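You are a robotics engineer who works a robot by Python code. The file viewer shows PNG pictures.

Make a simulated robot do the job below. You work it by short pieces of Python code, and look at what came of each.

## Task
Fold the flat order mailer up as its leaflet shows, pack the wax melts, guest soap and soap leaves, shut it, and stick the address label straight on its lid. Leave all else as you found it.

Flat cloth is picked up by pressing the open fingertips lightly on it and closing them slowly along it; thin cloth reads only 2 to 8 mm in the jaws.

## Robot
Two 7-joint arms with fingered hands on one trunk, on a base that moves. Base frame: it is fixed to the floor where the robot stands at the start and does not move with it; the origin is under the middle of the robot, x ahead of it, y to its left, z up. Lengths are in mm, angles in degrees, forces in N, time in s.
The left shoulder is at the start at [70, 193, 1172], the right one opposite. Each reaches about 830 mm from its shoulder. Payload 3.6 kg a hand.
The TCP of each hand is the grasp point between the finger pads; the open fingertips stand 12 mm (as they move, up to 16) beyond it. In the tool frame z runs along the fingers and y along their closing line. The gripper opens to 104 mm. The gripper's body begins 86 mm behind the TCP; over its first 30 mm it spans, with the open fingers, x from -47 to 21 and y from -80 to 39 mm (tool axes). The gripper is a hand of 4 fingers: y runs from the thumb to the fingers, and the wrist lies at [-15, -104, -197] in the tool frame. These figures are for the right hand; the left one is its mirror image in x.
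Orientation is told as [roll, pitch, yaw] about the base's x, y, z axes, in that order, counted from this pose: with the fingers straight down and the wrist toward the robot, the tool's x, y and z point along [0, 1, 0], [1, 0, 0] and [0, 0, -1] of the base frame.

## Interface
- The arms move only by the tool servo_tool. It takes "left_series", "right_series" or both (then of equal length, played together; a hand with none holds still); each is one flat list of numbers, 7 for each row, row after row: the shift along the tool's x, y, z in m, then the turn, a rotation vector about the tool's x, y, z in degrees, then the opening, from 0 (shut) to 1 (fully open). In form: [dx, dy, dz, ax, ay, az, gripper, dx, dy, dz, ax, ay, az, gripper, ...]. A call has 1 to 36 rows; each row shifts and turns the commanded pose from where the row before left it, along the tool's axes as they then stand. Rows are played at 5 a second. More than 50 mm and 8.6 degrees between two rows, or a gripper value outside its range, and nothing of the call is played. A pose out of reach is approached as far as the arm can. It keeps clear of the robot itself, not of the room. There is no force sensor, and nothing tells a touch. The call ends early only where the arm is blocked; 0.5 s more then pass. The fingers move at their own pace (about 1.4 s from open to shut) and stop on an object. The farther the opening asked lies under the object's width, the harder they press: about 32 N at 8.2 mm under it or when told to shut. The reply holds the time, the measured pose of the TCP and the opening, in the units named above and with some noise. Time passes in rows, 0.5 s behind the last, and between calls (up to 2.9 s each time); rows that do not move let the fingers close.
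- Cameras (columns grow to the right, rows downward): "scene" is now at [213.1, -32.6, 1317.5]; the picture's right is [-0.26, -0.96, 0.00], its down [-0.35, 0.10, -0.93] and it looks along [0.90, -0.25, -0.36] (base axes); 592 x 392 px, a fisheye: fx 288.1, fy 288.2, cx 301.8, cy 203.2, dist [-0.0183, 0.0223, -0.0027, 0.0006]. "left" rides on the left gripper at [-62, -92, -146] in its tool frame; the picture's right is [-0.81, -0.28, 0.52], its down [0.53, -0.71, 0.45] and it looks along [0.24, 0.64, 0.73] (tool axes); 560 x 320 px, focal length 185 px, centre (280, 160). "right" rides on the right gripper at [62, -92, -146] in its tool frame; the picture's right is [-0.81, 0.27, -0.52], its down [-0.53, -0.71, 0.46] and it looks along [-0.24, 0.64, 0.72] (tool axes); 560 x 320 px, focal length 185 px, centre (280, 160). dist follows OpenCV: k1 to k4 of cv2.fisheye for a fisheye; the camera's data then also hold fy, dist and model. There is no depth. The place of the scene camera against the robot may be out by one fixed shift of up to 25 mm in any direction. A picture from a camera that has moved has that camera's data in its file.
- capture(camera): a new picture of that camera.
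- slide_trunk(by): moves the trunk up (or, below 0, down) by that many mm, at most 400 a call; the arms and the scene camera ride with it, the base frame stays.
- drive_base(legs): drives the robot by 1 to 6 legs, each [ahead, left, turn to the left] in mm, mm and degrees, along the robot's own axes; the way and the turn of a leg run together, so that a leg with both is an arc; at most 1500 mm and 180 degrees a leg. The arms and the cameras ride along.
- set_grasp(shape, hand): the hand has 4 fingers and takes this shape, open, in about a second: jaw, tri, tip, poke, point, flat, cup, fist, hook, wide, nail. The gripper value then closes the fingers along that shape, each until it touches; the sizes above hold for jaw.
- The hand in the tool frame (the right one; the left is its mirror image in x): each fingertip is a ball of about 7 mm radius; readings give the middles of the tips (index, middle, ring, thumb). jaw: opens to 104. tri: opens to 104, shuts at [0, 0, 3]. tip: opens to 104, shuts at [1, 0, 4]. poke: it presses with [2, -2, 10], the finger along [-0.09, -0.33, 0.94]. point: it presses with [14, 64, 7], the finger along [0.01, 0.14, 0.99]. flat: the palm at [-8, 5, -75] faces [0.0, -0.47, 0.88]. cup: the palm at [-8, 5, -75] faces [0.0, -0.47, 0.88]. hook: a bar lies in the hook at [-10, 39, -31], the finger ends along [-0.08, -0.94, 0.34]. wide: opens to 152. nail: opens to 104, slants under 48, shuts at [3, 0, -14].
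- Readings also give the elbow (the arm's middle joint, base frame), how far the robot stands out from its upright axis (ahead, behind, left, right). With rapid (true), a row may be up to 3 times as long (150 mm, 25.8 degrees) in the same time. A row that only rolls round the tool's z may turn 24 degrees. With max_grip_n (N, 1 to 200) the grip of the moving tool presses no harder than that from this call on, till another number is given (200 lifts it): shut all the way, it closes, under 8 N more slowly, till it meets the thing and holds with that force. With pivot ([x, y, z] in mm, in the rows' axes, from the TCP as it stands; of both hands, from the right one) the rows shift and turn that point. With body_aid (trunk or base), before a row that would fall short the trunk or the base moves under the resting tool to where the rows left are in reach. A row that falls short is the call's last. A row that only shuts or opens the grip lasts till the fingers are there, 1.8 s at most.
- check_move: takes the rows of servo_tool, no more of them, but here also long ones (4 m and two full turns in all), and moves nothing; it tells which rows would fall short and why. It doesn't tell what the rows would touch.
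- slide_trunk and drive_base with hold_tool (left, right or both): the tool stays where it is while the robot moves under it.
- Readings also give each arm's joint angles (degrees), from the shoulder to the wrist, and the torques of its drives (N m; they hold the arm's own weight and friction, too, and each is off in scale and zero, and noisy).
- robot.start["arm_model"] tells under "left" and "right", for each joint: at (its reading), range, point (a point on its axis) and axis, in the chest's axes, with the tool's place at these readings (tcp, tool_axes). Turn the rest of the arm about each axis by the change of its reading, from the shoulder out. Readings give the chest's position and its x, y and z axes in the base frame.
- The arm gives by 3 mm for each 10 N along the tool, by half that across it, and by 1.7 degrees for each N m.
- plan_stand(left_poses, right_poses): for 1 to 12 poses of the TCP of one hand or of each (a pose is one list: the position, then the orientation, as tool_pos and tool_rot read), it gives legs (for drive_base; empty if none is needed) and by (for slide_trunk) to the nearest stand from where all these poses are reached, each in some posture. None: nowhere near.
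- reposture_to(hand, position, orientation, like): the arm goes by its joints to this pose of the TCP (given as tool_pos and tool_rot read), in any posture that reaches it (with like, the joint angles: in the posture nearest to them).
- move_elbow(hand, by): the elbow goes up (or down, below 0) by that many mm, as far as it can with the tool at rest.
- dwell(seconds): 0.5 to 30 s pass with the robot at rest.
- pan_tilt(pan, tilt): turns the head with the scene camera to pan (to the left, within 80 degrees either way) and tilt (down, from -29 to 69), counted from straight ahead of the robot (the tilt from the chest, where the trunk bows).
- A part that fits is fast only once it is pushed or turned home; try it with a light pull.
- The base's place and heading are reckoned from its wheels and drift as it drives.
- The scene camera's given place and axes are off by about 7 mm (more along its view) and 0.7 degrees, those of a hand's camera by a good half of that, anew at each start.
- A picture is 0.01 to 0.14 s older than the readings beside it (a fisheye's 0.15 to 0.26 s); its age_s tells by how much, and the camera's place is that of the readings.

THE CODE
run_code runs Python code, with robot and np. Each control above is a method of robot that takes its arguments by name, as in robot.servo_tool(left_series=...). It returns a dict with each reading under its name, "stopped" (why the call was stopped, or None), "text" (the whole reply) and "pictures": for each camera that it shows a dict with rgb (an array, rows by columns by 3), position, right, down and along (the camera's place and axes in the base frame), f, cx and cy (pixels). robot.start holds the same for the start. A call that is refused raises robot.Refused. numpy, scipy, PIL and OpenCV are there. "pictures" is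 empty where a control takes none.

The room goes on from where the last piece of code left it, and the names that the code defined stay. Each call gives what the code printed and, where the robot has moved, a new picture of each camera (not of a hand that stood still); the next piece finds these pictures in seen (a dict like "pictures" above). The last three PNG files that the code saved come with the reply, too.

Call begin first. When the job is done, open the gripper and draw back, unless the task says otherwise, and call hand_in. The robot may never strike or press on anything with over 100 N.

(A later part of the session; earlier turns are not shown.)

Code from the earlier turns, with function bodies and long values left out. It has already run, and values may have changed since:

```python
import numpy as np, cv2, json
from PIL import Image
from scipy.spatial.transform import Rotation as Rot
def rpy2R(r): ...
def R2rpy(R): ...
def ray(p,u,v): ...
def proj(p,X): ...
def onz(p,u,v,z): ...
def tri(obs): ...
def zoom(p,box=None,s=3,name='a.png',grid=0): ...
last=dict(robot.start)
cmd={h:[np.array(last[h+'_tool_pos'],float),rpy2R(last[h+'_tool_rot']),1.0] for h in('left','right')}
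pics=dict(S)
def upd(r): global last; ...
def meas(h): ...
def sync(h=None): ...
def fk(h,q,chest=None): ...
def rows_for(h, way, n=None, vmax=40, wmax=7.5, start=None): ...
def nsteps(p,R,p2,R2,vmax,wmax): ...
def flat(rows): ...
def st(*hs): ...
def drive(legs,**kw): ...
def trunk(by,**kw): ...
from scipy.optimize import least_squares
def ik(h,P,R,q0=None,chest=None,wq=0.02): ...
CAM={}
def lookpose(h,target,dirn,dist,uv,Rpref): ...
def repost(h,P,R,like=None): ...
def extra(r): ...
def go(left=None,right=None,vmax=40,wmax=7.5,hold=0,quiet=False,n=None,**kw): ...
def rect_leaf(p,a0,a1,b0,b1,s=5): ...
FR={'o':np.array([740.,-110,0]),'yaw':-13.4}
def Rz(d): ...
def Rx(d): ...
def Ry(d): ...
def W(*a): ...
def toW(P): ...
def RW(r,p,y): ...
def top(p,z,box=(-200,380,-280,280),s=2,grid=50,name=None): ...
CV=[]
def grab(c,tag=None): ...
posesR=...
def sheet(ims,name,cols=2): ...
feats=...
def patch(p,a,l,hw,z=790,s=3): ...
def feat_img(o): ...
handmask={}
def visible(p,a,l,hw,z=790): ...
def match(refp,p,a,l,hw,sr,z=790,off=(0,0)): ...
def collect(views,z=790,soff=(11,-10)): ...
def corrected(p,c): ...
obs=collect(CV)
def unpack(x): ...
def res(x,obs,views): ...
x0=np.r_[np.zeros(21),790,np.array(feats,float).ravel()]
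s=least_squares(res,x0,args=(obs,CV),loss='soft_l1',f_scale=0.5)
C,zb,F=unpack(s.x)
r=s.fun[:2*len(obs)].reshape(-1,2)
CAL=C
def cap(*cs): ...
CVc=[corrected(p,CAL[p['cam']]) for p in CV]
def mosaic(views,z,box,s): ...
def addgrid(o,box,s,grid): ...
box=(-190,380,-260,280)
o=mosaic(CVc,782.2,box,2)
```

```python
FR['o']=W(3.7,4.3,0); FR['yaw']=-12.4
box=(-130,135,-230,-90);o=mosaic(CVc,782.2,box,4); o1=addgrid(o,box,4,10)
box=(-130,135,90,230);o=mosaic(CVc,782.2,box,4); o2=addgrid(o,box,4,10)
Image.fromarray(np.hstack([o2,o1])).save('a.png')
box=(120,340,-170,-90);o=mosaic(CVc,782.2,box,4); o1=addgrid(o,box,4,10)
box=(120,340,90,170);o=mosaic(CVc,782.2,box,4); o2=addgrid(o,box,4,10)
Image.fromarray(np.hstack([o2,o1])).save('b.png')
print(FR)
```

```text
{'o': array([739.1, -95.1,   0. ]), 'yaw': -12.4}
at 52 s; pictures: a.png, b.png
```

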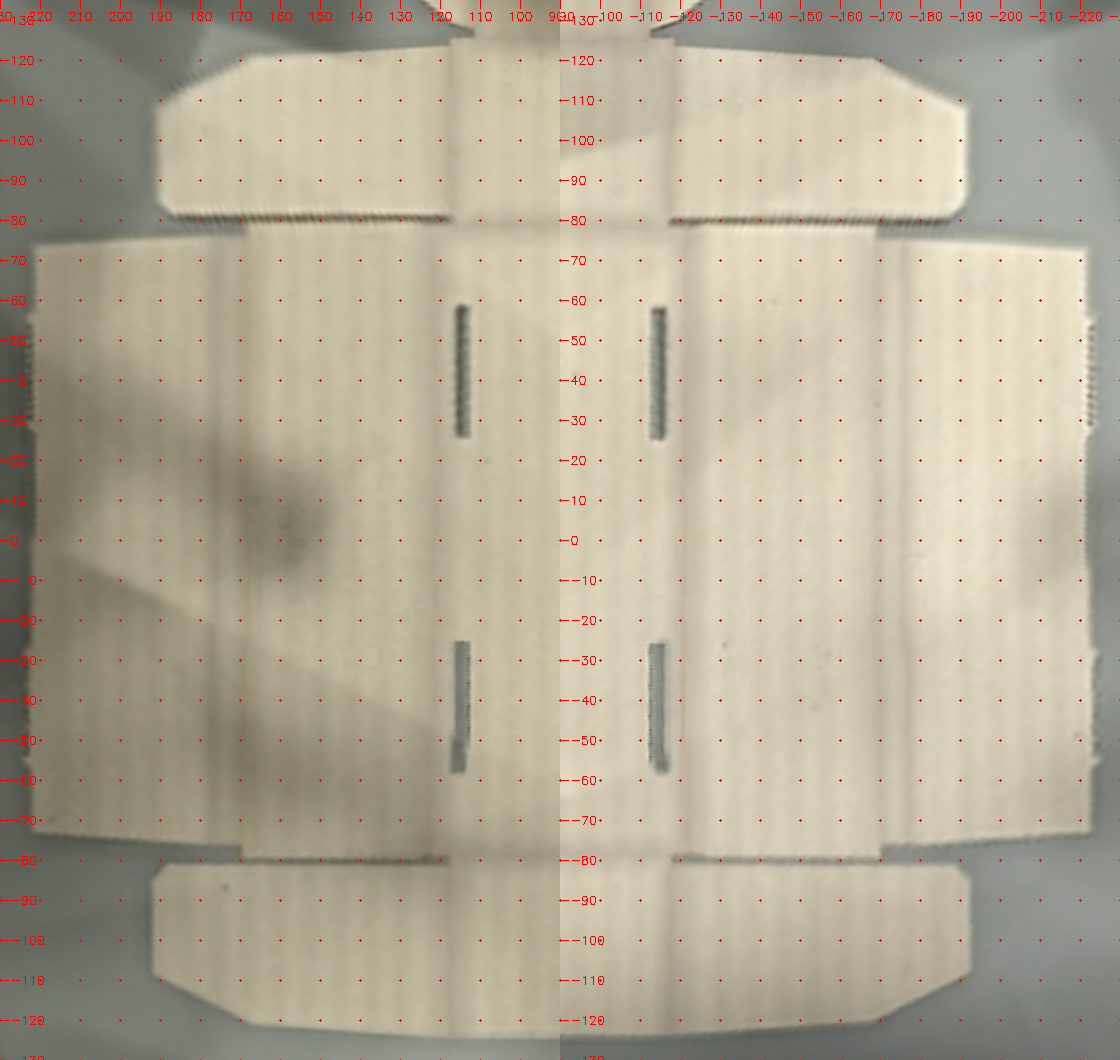

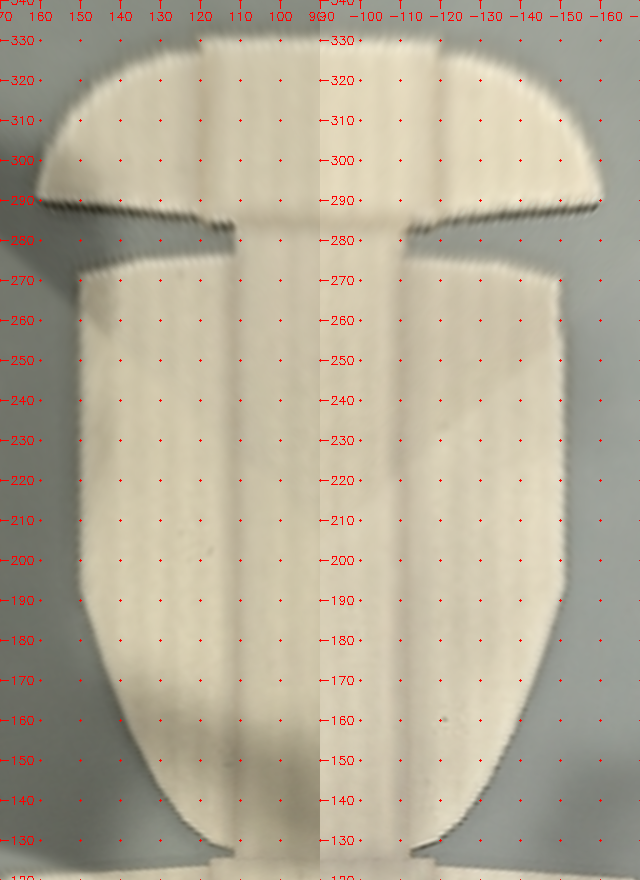

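```python
def grasp(h,shape):
    r=upd(robot.set_grasp(shape=shape,hand=h)); cmd[h][2]=1.0
    e=extra(r)
    if e: print('NOTE',e)
    return r
def grip(h,g,**kw):
    return go(**{h:(None,None,g)},quiet=True,**kw)
grasp('right','nail')
ims=[]
for g in (1.0,0.6,0.46,0.35,0.2,0.1,0.0):
    grip('right',g,hold=1); p=cap('right'); print(g,last['right_gripper_width'],last['right_fingertips'])
    ims.append(zoom(p,(230,110,370,290),3,None))
sheet(ims[1:],'a.png',3)
```

```text
1.0 103.6 [[0.1, 57.7, 2.2], [-8.7, -4.1, -46.8], [-24.6, -6.8, -55.1], [0.3, -59.5, 2.2]]
0.6 62.5 [[0.5, 38.3, -2.6], [-7.7, -4.3, -47.6], [-24.3, -6.9, -55.9], [0.3, -39.5, -4.2]]
0.46 48.4 [[1.3, 30.9, -13.6], [-7.6, -2.9, -46.4], [-24.0, -6.9, -55.5], [0.8, -32.6, -14.5]]
0.35 35.6 [[2.7, 25.8, -13.7], [-8.1, -3.9, -46.9], [-24.0, -6.9, -55.5], [1.6, -25.9, -14.1]]
0.2 19.4 [[3.1, 16.7, -13.2], [-9.4, -3.6, -48.7], [-25.3, -7.3, -55.8], [1.7, -17.5, -14.9]]
0.1 9.8 [[2.9, 11.4, -13.4], [-8.2, -4.1, -47.0], [-25.3, -7.3, -55.8], [3.4, -13.3, -15.2]]
0.0 0.0 [[5.4, 3.0, -14.2], [-7.2, -4.2, -50.5], [-24.5, -7.2, -59.1], [2.3, -6.4, -14.6]]
at 62 s; pictures: scene, a.png
```

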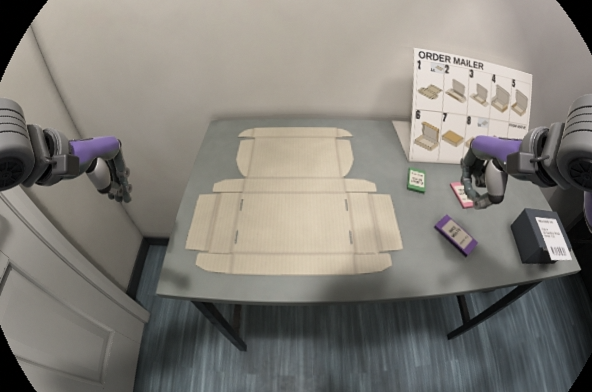

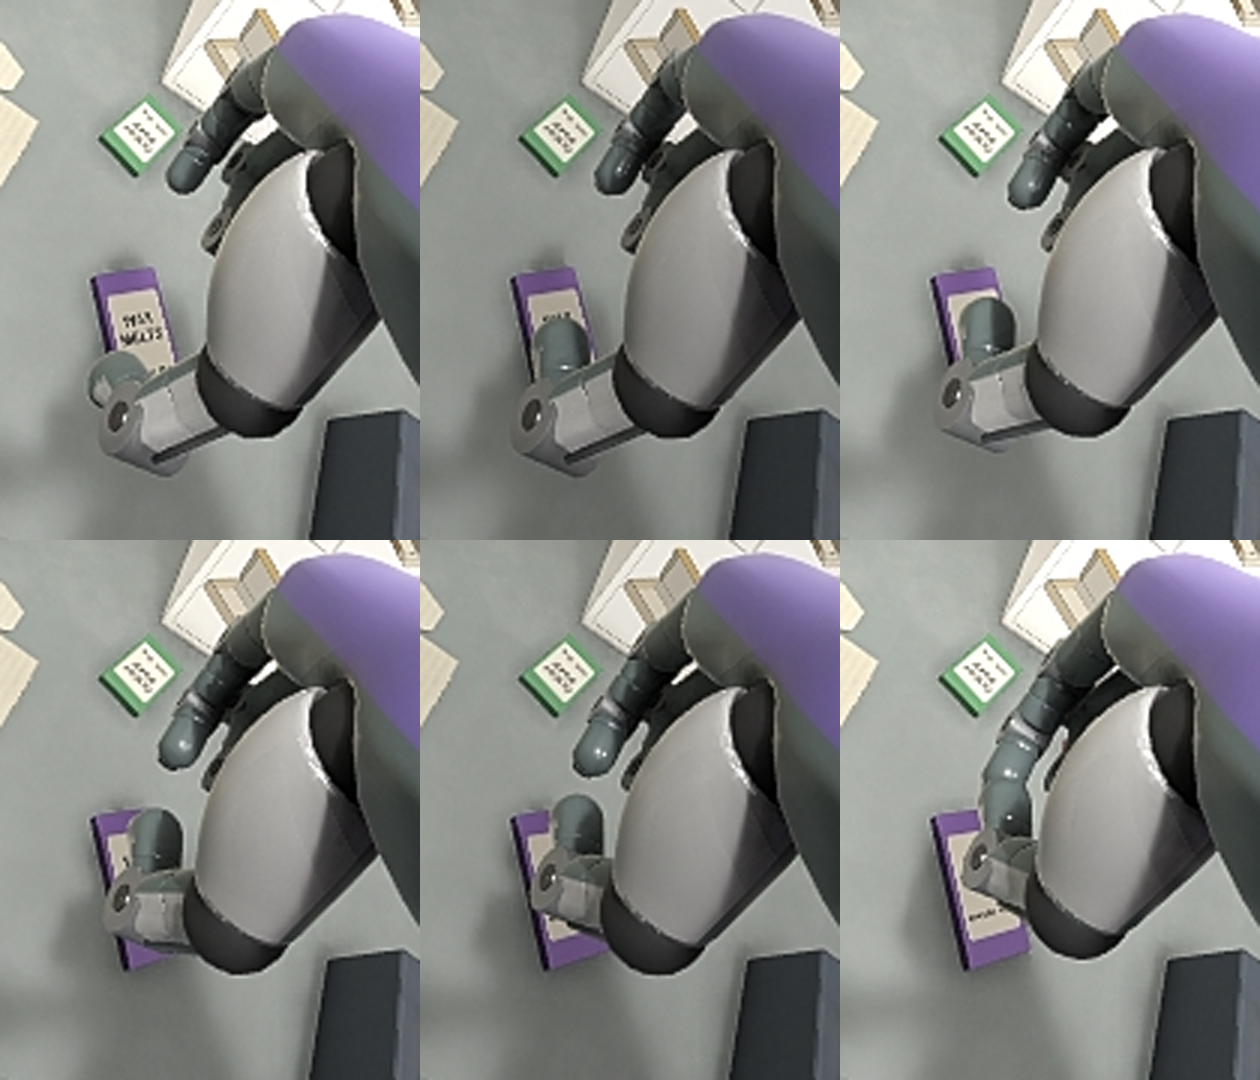

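```python
Pr=W(-60,-10,930);Rr=RW(45,0,0)
Pl,Rl=lookpose('left',Pr+Rr@np.array([0,0,-20]),-Rr[:,0],135,(440,120),RW(0,0,-40))
print(toW(Pl),R2rpy(Rl),ik('left',Pl,Rl),ik('right',Pr,Rr))
print(Rr.T@(Pl-Pr), Rr.T@(Pl+Rl@CAM['left'][0]-Pr))
```

```text
[ 44.5  33.1 892.8] [ -7.6  -4.  -54.1] (array([ 85.5,  38.1, -60. ,  93.8,  67.6, -57.9,   8. ]), 0.021067260652317663) (array([ 53.9,  30.8, -38.1, 125.7,  35. , -65.6,  71.5]), 0.008441503502339716)
[  4.1 104.5  56.8] [135.  -0. -20.]
at 62 s; pictures: none, as the robot has not moved
```

```python
Pl,Rl=lookpose('left',Pr+Rr@np.array([0,0,-20]),-Rr[:,0],150,(450,120),RW(0,0,-40))
print(toW(Pl),Rr.T@(Pl-Pr))
go(left=[(Pl+np.array([0,60,60]),Rl,0.0)],right=[(Pr,Rr,0.35)])
go(left=(Pl,Rl,0.0),hold=2)
def side(p,h,box=(-90,120,-150,30),x=0,s=4,grid=10):
    P,R=meas(h); y0,y1,z0,z1=box; H=int((z1-z0)*s);Wd=int((y1-y0)*s)
    Y,Z=np.meshgrid(y0+(np.arange(Wd)+.5)/s,z0+(np.arange(H)+.5)/s)
    X=np.stack([np.full(Y.size,float(x)),Y.ravel(),Z.ravel()],1)@R.T+P
    uv=np.nan_to_num(proj(p,X),nan=-10).astype(np.float32).reshape(H,Wd,2)
    o=cv2.remap(np.ascontiguousarray(p['rgb']),uv[...,0],uv[...,1],cv2.INTER_CUBIC)
    for y in range(int(np.ceil(y0/grid))*grid,y1,grid):
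        for z in range(int(np.ceil(z0/grid))*grid,z1,grid): cv2.circle(o,(int((y-y0)*s),int((z-z0)*s)),1,(255,0,0),-1)
        if y%20==0: cv2.putText(o,str(y),(int((y-y0)*s)-10,12),0,0.4,(255,0,0),1)
    for z in range(int(np.ceil(z0/20))*20,z1,20): cv2.putText(o,str(z),(2,int((z-z0)*s)+4),0,0.4,(255,0,0),1)
    for t in last[h+'_fingertips']: cv2.circle(o,(int((t[1]-y0)*s),int((t[2]-z0)*s)),2,(0,255,0),-1)
    return o
p=cap('left'); Image.fromarray(side(p,'right',s=5)).save('a.png')
```

```text
[ 48.2  46.3 905.4] [ 22.5 108.2  57.2]
left [793.1  -0.9 963.6] [ -6.5  -4.8 -52.7] err [-3.1 -0.7 -1.8] 0.3 w 0.0 q [88, 49, -53, 101, 76, -64, 6]
right [678.5 -91.8 931.5] [ 44.9  -0.1 -12.3] err [0.1 0.2 1.5] 0.2 w 36.6 q [55, 31, -39, 126, 35, -65, 72]
left [793.  -58.9 905.4] [ -6.7  -4.7 -52.7] err [-3.2  1.3 -0. ] 0.1 w 0.0 q [85, 40, -58, 96, 67, -59, 9]
at 65 s; pictures: scene, right, left, a.png
```

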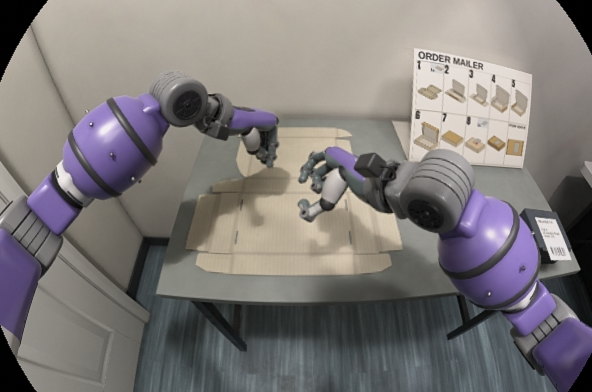

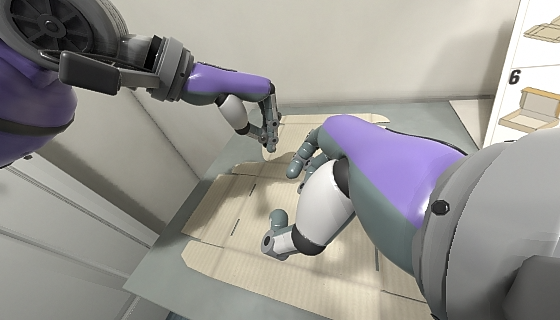

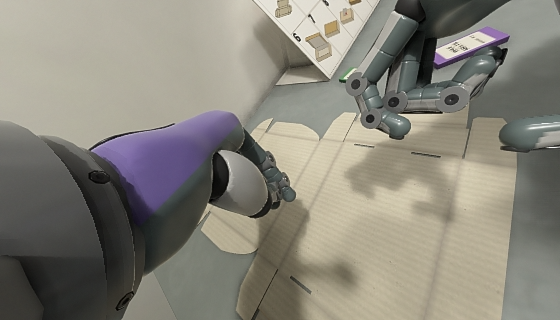

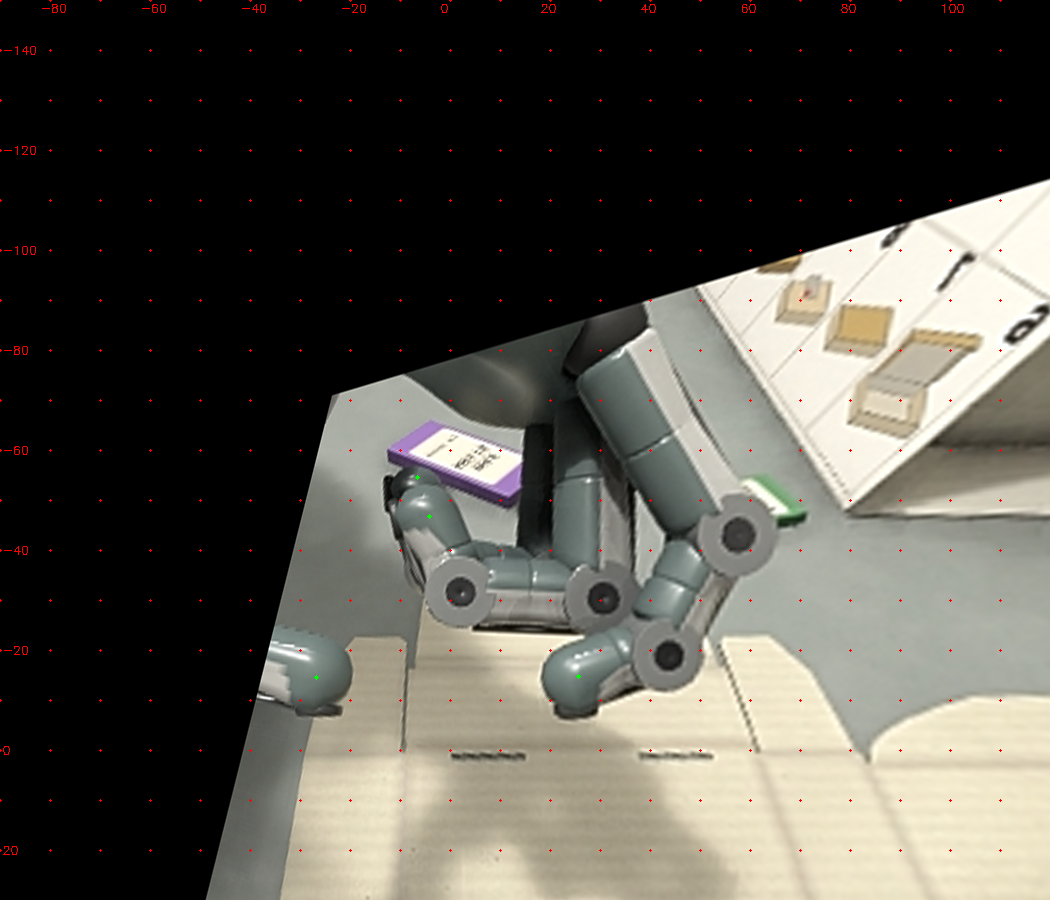

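```python
Pl,Rl=lookpose('left',Pr+Rr@np.array([0,0,-50]),-Rr[:,0],190,(400,140),RW(0,0,-40))
print(toW(Pl),Rr.T@(Pl-Pr))
go(left=(Pl,Rl,0.0),hold=2)
SH={}
def shot(tag):
    p=cap('left'); o=side(p,'right',(-85,115,-120,20),s=2.1,grid=20); cv2.putText(o,tag,(30,280),0,0.6,(0,0,255),2); SH[tag]=(o,last['right_fingertips']); print(tag,last['right_gripper_width'],last['right_fingertips']); return o
ims=[]
grip('right',0.45,hold=1); ims.append(shot('nail .45'))
for shp,gs in[('jaw',(1,.5,.15,0)),('tip',(1,0.3,0)),('poke',(1,0)),('point',(1,0))]:
    grasp('right',shp)
    for g in gs:
        grip('right',g,hold=1); ims.append(shot(f'{shp} {g}'))
sheet(ims,'a.png',3)
```

```text
[ 28.   27.8 949.9] [40.8 88.  12.7]
left [769.8 -71.3 948.9] [-14.7  -4.4 -58.7] err [-2.6  2.6 -1. ] 0.1 w 0.0 q [88, 39, -54, 94, 81, -65, 2]
nail .45 46.2 [[0.9, 30.3, -13.4], [-8.6, -4.1, -46.8], [-24.7, -6.5, -54.6], [0.8, -31.2, -15.6]]
jaw 1 94.9 [[6.3, 58.3, 3.3], [-10.9, 58.7, 4.4], [-27.1, 60.1, -0.3], [-0.3, -59.2, 1.5]]
jaw 0.5 51.0 [[5.8, 31.8, 3.6], [-10.5, 32.9, 4.3], [-26.7, 33.4, 0.2], [0.2, -34.0, 2.6]]
jaw 0.15 16.1 [[6.1, 14.5, 4.0], [-11.2, 14.9, 3.2], [-27.4, 15.4, 0.8], [-0.3, -15.4, 3.3]]
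jaw 0 0.0 [[6.9, 2.3, 3.3], [-10.5, 3.8, 2.7], [-26.9, 4.0, 1.5], [-2.3, -0.1, 0.3]]
tip 1 97.1 [[-0.1, 58.3, 2.1], [-7.5, -2.7, -47.1], [-25.3, -7.0, -55.5], [-0.2, -60.0, 1.9]]
tip 0.3 29.7 [[0.1, 21.3, 4.3], [-7.5, -2.7, -47.1], [-25.3, -7.0, -55.5], [0.4, -21.8, 2.3]]
tip 0 0.3 [[2.1, 4.3, 3.7], [-8.9, -3.0, -50.3], [-24.8, -8.0, -57.9], [-3.9, -2.5, 1.9]]
poke 1 0.3 [[1.8, 0.4, 3.2], [-8.8, -4.1, -46.8], [-24.9, -6.7, -55.3], [7.5, -3.2, -40.8]]
poke 0 0.3 [[2.0, -1.2, 3.2], [-8.8, -4.1, -46.8], [-24.9, -6.7, -55.3], [6.5, -3.2, -40.9]]
point 1 96.0 [[13.4, 62.6, 0.5], [-9.1, -6.6, -57.3], [-24.7, -10.1, -63.5], [18.5, 30.0, -26.9]]
point 0 96.0 [[13.4, 62.6, 0.5], [-9.1, -6.6, -57.3], [-24.7, -10.1, -63.5], [18.5, 30.0, -26.9]]
at 89 s; pictures: scene, right, left, a.png
```

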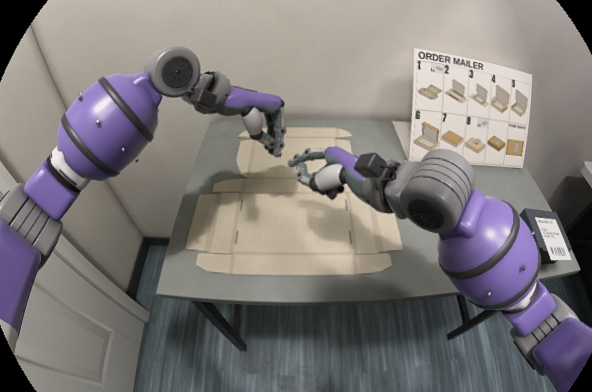

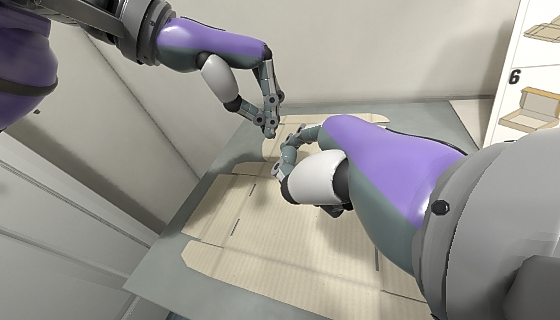

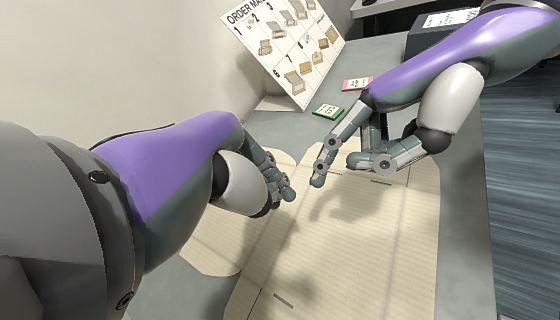

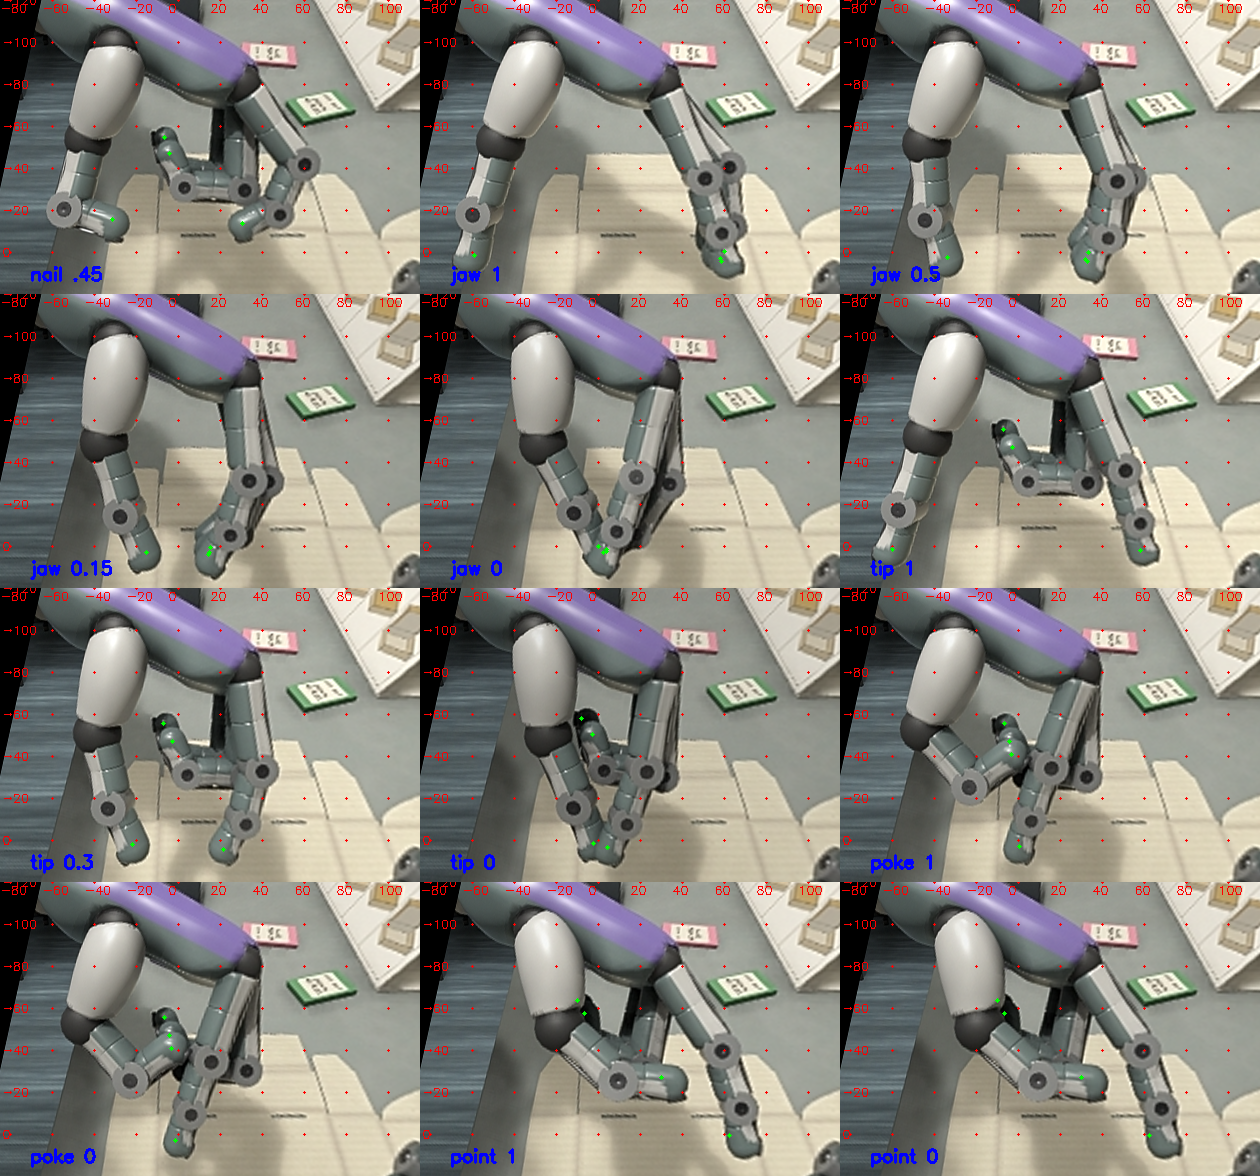

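```python
def fine(h,P,R=None,tol=0.5,it=3,axes=(1,1,1)):
    P=np.array(P,float)
    for i in range(it):
        p,Rm=meas(h); e=(P-p)*np.array(axes)
        dR=np.eye(3) if R is None else R@Rm.T
        if np.linalg.norm(e)<tol and np.degrees(np.linalg.norm(Rot.from_matrix(dR).as_rotvec()))<0.4: break
        go(**{h:(cmd[h][0]+e,dR@cmd[h][1],None)},hold=1,quiet=True)
    return toW(meas(h)[0])
def tipsW(h):
    P,R=meas(h); return toW(np.array(last[h+'_fingertips'])@R.T+P)
def rel(h,d,dR=None,g=None,**kw):
    R=cmd[h][1] if dR is None else Rz(FR['yaw'])@dR@Rz(-FR['yaw'])@cmd[h][1]
    kw.setdefault('quiet',True)
    return go(**{h:(cmd[h][0]+Rz(FR['yaw'])@np.array(d,float),R,g)},**kw)
go(right=(W(-120,-200,930),RW(10,0,0),None),left=(W(0,120,950),RW(0,0,-60),0.5))
go(left=(W(10,70,805),RW(0,0,-60),0.5),hold=2)
print(fine('left',W(10,70,800),RW(0,0,-60)))
for i in range(11):
    rel('left',(0,0,-1.0),hold=1)
    print(round(cmd['left'][0][2],1),toW(meas('left')[0]),tipsW('left')[:,2],np.array(last['left_fingertips'])[:,2],last['left_joint torques'][:4])
```

```text
left [762.3  21.1 948.3] [  0.1  -0.2 -72.4] err [-2.6 -1.  -1.7] 0.2 w 33.6 q [87, 51, -54, 102, 84, -69, -16]
right [ 572.9 -267.1  931.5] [  9.9  -0.3 -12.3] err [-6.1 -2.4  1.5] 0.3 w 96.0 q [55, 62, -33, 144, 44, -83, 64]
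left [763.6 -30.2 802.9] [ -0.1  -0.1 -72.3] err [-0.3 -1.3 -2.1] 0.2 w 50.6 q [77, 40, -61, 91, 72, -55, -20]
[  9.2  70.1 799.4]
799.4 [  9.   70.2 797.9] [794.1 793.7 798.7 794.7] [ 3.9  4.3 -0.7  3.1] [13.53, 1.32, 6.01, 4.63]
798.4 [  9.7  69.9 798. ] [794.2 793.8 798.8 794.8] [ 3.9  4.3 -0.7  3.1] [13.23, 1.35, 5.47, 4.61]
797.4 [  9.4  71.9 796.9] [793.1 792.7 797.7 793.7] [ 3.9  4.3 -0.7  3.1] [13.62, 1.91, 5.52, 4.63]
796.4 [  8.7  68.9 794.3] [790.5 790.1 795.1 791.1] [ 3.9  4.3 -0.7  3.1] [13.42, 2.42, 5.57, 5.14]
795.4 [  8.4  69.5 793.6] [789.8 789.4 794.4 790.4] [ 3.9  4.3 -0.7  3.1] [13.17, 1.18, 5.91, 4.62]
794.4 [  8.4  69.5 793.6] [789.8 789.4 794.4 790.4] [ 3.9  4.3 -0.7  3.1] [13.62, 1.51, 5.62, 4.64]
793.4 [  8.7  69.4 793.3] [789.5 789.1 794.2 790.1] [ 3.9  4.3 -0.7  3.1] [12.47, 2.76, 4.86, 4.77]
792.4 [  8.6  69.3 793.1] [789.3 788.9 794.  789.9] [ 3.9  4.3 -0.7  3.1] [12.59, 1.43, 4.37, 4.04]
791.4 [  8.8  69.6 794.3] [790.1 790.1 794.9 790.7] [ 4.2  4.1 -0.7  3.7] [11.31, 1.12, 3.42, 3.66]
790.4 [  8.9  69.7 794.1] [790.2 789.9 794.7 791.7] [ 3.8  4.1 -0.7  2.5] [9.84, 2.03, 3.31, 4.17]
789.4 [  9.2  69.9 794. ] [790.3 789.9 794.8 790.8] [ 3.8  4.2 -0.7  3.1] [9.94, 1.78, 2.65, 2.12]
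at 100 s; pictures: scene, right, left
```

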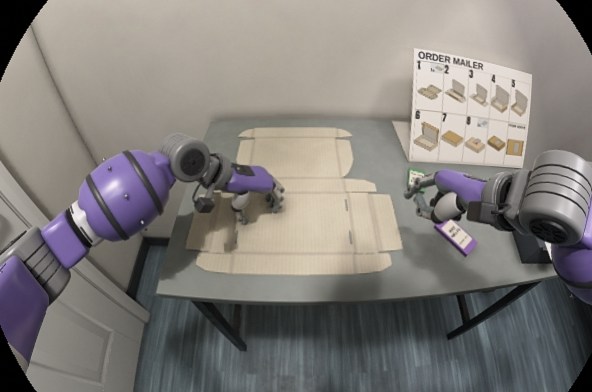

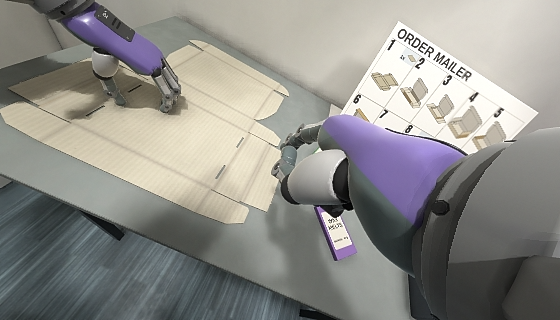

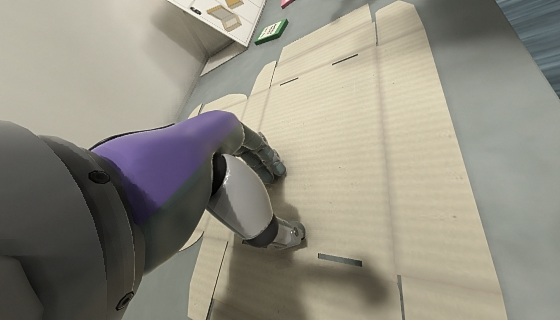

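```python
grasp('right','nail'); grip('right',0.35,hold=1); print(last['right_fingertips'])
Rn=RW(0,-4,0)
def tcp_for(h,tipW,R,idx=None,tool=None):
    t=np.array(last[h+'_fingertips'][idx] if tool is None else tool,float)
    return W(tipW)-R@t
go(right=(tcp_for('right',(-137,-60,830),Rn,3),Rn,None))
go(right=(tcp_for('right',(-137,-60,797),Rn,3),Rn,None),hold=1)
fine('right',tcp_for('right',(-137,-60,795),Rn,3),Rn); print(tipsW('right')[[0,3]])
for i in range(9):
    rel('right',(0,0,-1.0),hold=1)
    print(round(cmd['right'][0][2],1),toW(meas('right')[0]),tipsW('right')[[0,3]].ravel(),np.array(last['right_fingertips'])[3],last['right_joint torques'][:4])
pl,pr=cap('left','right')
zoom(pl,(360,30,560,200),5,'a.png')
```

```text
[[2.2, 25.1, -13.7], [-9.6, -4.4, -47.0], [-25.1, -6.7, -55.0], [0.6, -26.4, -14.5]]
right [ 616.8 -131.5  819.1] [ -0.1  -4.1 -12. ] err [-2.2 -0.8  1.7] 0.4 w 36.5 q [58, 28, -64, 127, 2, -96, 66]
right [ 615.7 -132.8  785.7] [  0.   -4.1 -11.9] err [-3.2 -1.7  2.2] 0.5 w 37.2 q [55, 29, -66, 123, -1, -91, 68]
[[ -85.   -58.9  796.9]
 [-136.4  -60.   794.8]]
778.1 [-107.8  -59.8  779.6] [ -83.8  -57.6  795.1 -135.2  -58.7  793. ] [  1.  -26.3 -15.4] [9.65, 0.06, 4.11, 5.46]
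777.1 [-107.2  -59.1  778.3] [ -83.2  -57.   793.8 -134.6  -58.1  791.7] [  1.  -26.3 -15.4] [9.19, 0.72, 4.11, 5.6]
776.1 [-108.8  -60.6  776.4] [ -84.7  -58.4  791.9 -136.1  -59.5  789.8] [  1.  -26.3 -15.4] [8.86, 0.64, 4.07, 5.23]
775.1 [-108.3  -59.3  775.7] [ -84.3  -57.1  791.2 -135.7  -58.2  789.1] [  1.  -26.3 -15.4] [9.66, -0.26, 3.9, 5.42]
774.1 [-107.7  -59.5  775.7] [ -83.6  -57.4  791.2 -135.   -58.5  789.1] [  1.  -26.3 -15.4] [8.78, 0.59, 4.32, 5.86]
773.1 [-107.8  -59.5  775.7] [ -83.7  -57.4  791.2 -135.1  -58.5  789.1] [  1.  -26.3 -15.4] [9.23, 0.31, 4.07, 5.4]
772.1 [-108.1  -58.2  774.9] [ -84.   -56.   790.4 -135.4  -57.1  788.3] [  1.  -26.3 -15.4] [8.56, 0.8, 3.77, 5.44]
771.1 [-108.5  -58.2  774.9] [ -84.4  -56.1  790.4 -135.8  -57.1  788.3] [  1.  -26.3 -15.4] [8.0, 0.7, 3.27, 4.24]
770.1 [-108.3  -58.3  774.8] [ -84.3  -56.2  790.3 -135.3  -55.6  787.9] [  2.7 -26.  -15. ] [8.07, 1.87, 3.55, 3.42]
at 113 s; pictures: scene, right, a.png
```

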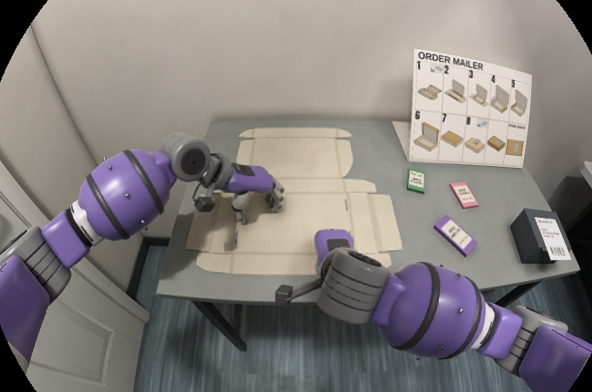

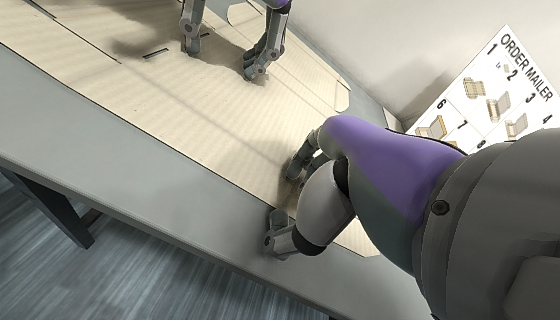

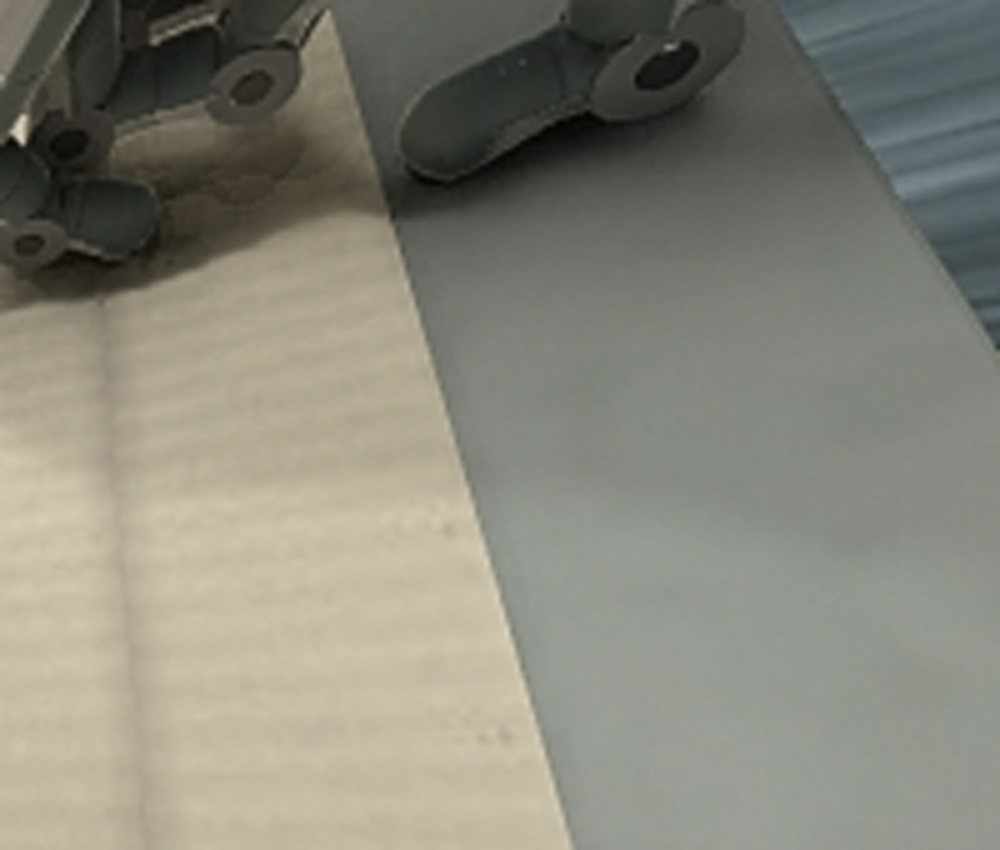

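```python
def WR(dR): return Rz(FR['yaw'])@dR@Rz(-FR['yaw'])
def rot_about(pose,ptW,dR,d=(0,0,0)):
    P,R=pose[0],pose[1]; c=W(ptW); M=WR(dR)
    return c+M@(P-c)+Rz(FR['yaw'])@np.array(d,float), M@R
P,R=rot_about(cmd['right'],tipsW('right')[3],Ry(-1.5),(0,0,2.7))
go(right=(P,R,None),hold=1,quiet=True); print(tipsW('right')[[0,3]].ravel())
for i in range(5):
    rel('right',(2,0,0),hold=1)
    print(toW(cmd['right'][0]),toW(meas('right')[0]),tipsW('right')[[0,3]].ravel(),np.array(last['right_fingertips'])[3],last['right_joint torques'][:4])
pl,pr=cap('left','right')
sheet([zoom(pl,(380,30,500,120),5,None),zoom(pr,(230,160,350,250),5,None)],'a.png')
```

```text
[ -84.3  -57.6  792.1 -135.2  -56.9  788.5]
[-103.7  -59.3  773.6] [-106.4  -60.7  774.9] [ -82.7  -58.6  790.9 -134.9  -57.8  787.4] [  2.7 -27.2 -15.2] [8.63, 0.85, 3.61, 4.8]
[-101.7  -59.3  773.6] [-105.1  -59.2  775.2] [ -81.4  -57.2  791.2 -133.6  -56.5  787.7] [  2.7 -27.2 -15.2] [8.82, 0.44, 3.91, 4.66]
[-99.7 -59.3 773.6] [-102.7  -60.1  776.4] [ -79.1  -58.   792.4 -130.1  -58.8  788. ] [  1.2 -26.1 -14.2] [9.43, 0.4, 4.29, 4.12]
[-97.7 -59.3 773.6] [-101.9  -60.2  776.3] [ -78.2  -58.1  792.3 -130.   -59.2  788.5] [  0.9 -26.8 -14.8] [9.87, 0.71, 4.68, 4.08]
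[-95.7 -59.3 773.6] [-100.4  -60.8  775.2] [ -76.7  -58.7  791.2 -127.6  -60.5  787.8] [  0.2 -25.9 -15.1] [10.16, 0.06, 4.39, 4.73]
at 117 s; pictures: scene, right, a.png
```

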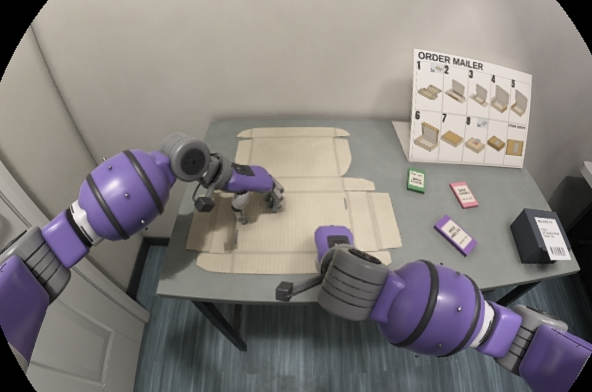

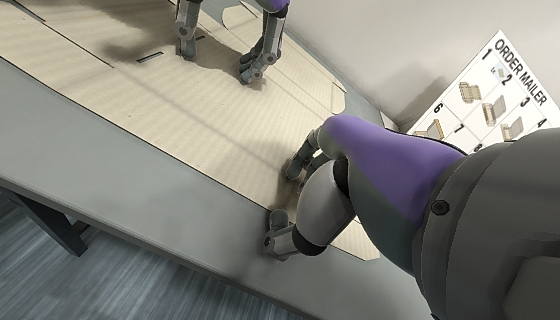

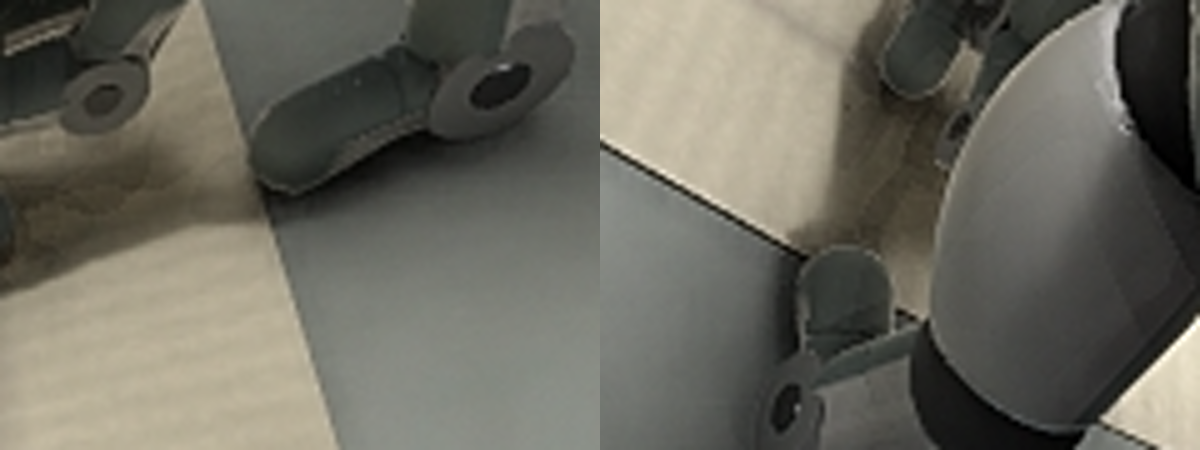

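```python
c0=[cmd['right'][0].copy(),cmd['right'][1].copy()]
def arc_pt(th): return c0[0]+Rz(FR['yaw'])@np.array([46*(1-np.cos(np.radians(th))),0,46*np.sin(np.radians(th))+1.0])
go(right=[(arc_pt(t),None,None) for t in(3,6,10,14,18)],hold=1,quiet=True)
print(tipsW('right')[[0,3]].ravel(),last['right_fingertips'][3])
pl,pr=cap('left','right')
sheet([zoom(pl,(380,10,500,100),5,None),zoom(pr,(230,160,350,250),5,None)],'a.png')
```

```text
[ -71.9  -58.6  807.1 -122.8  -60.3  803.5] [0.2, -25.9, -15.1]
at 118 s; pictures: scene, right, a.png
```

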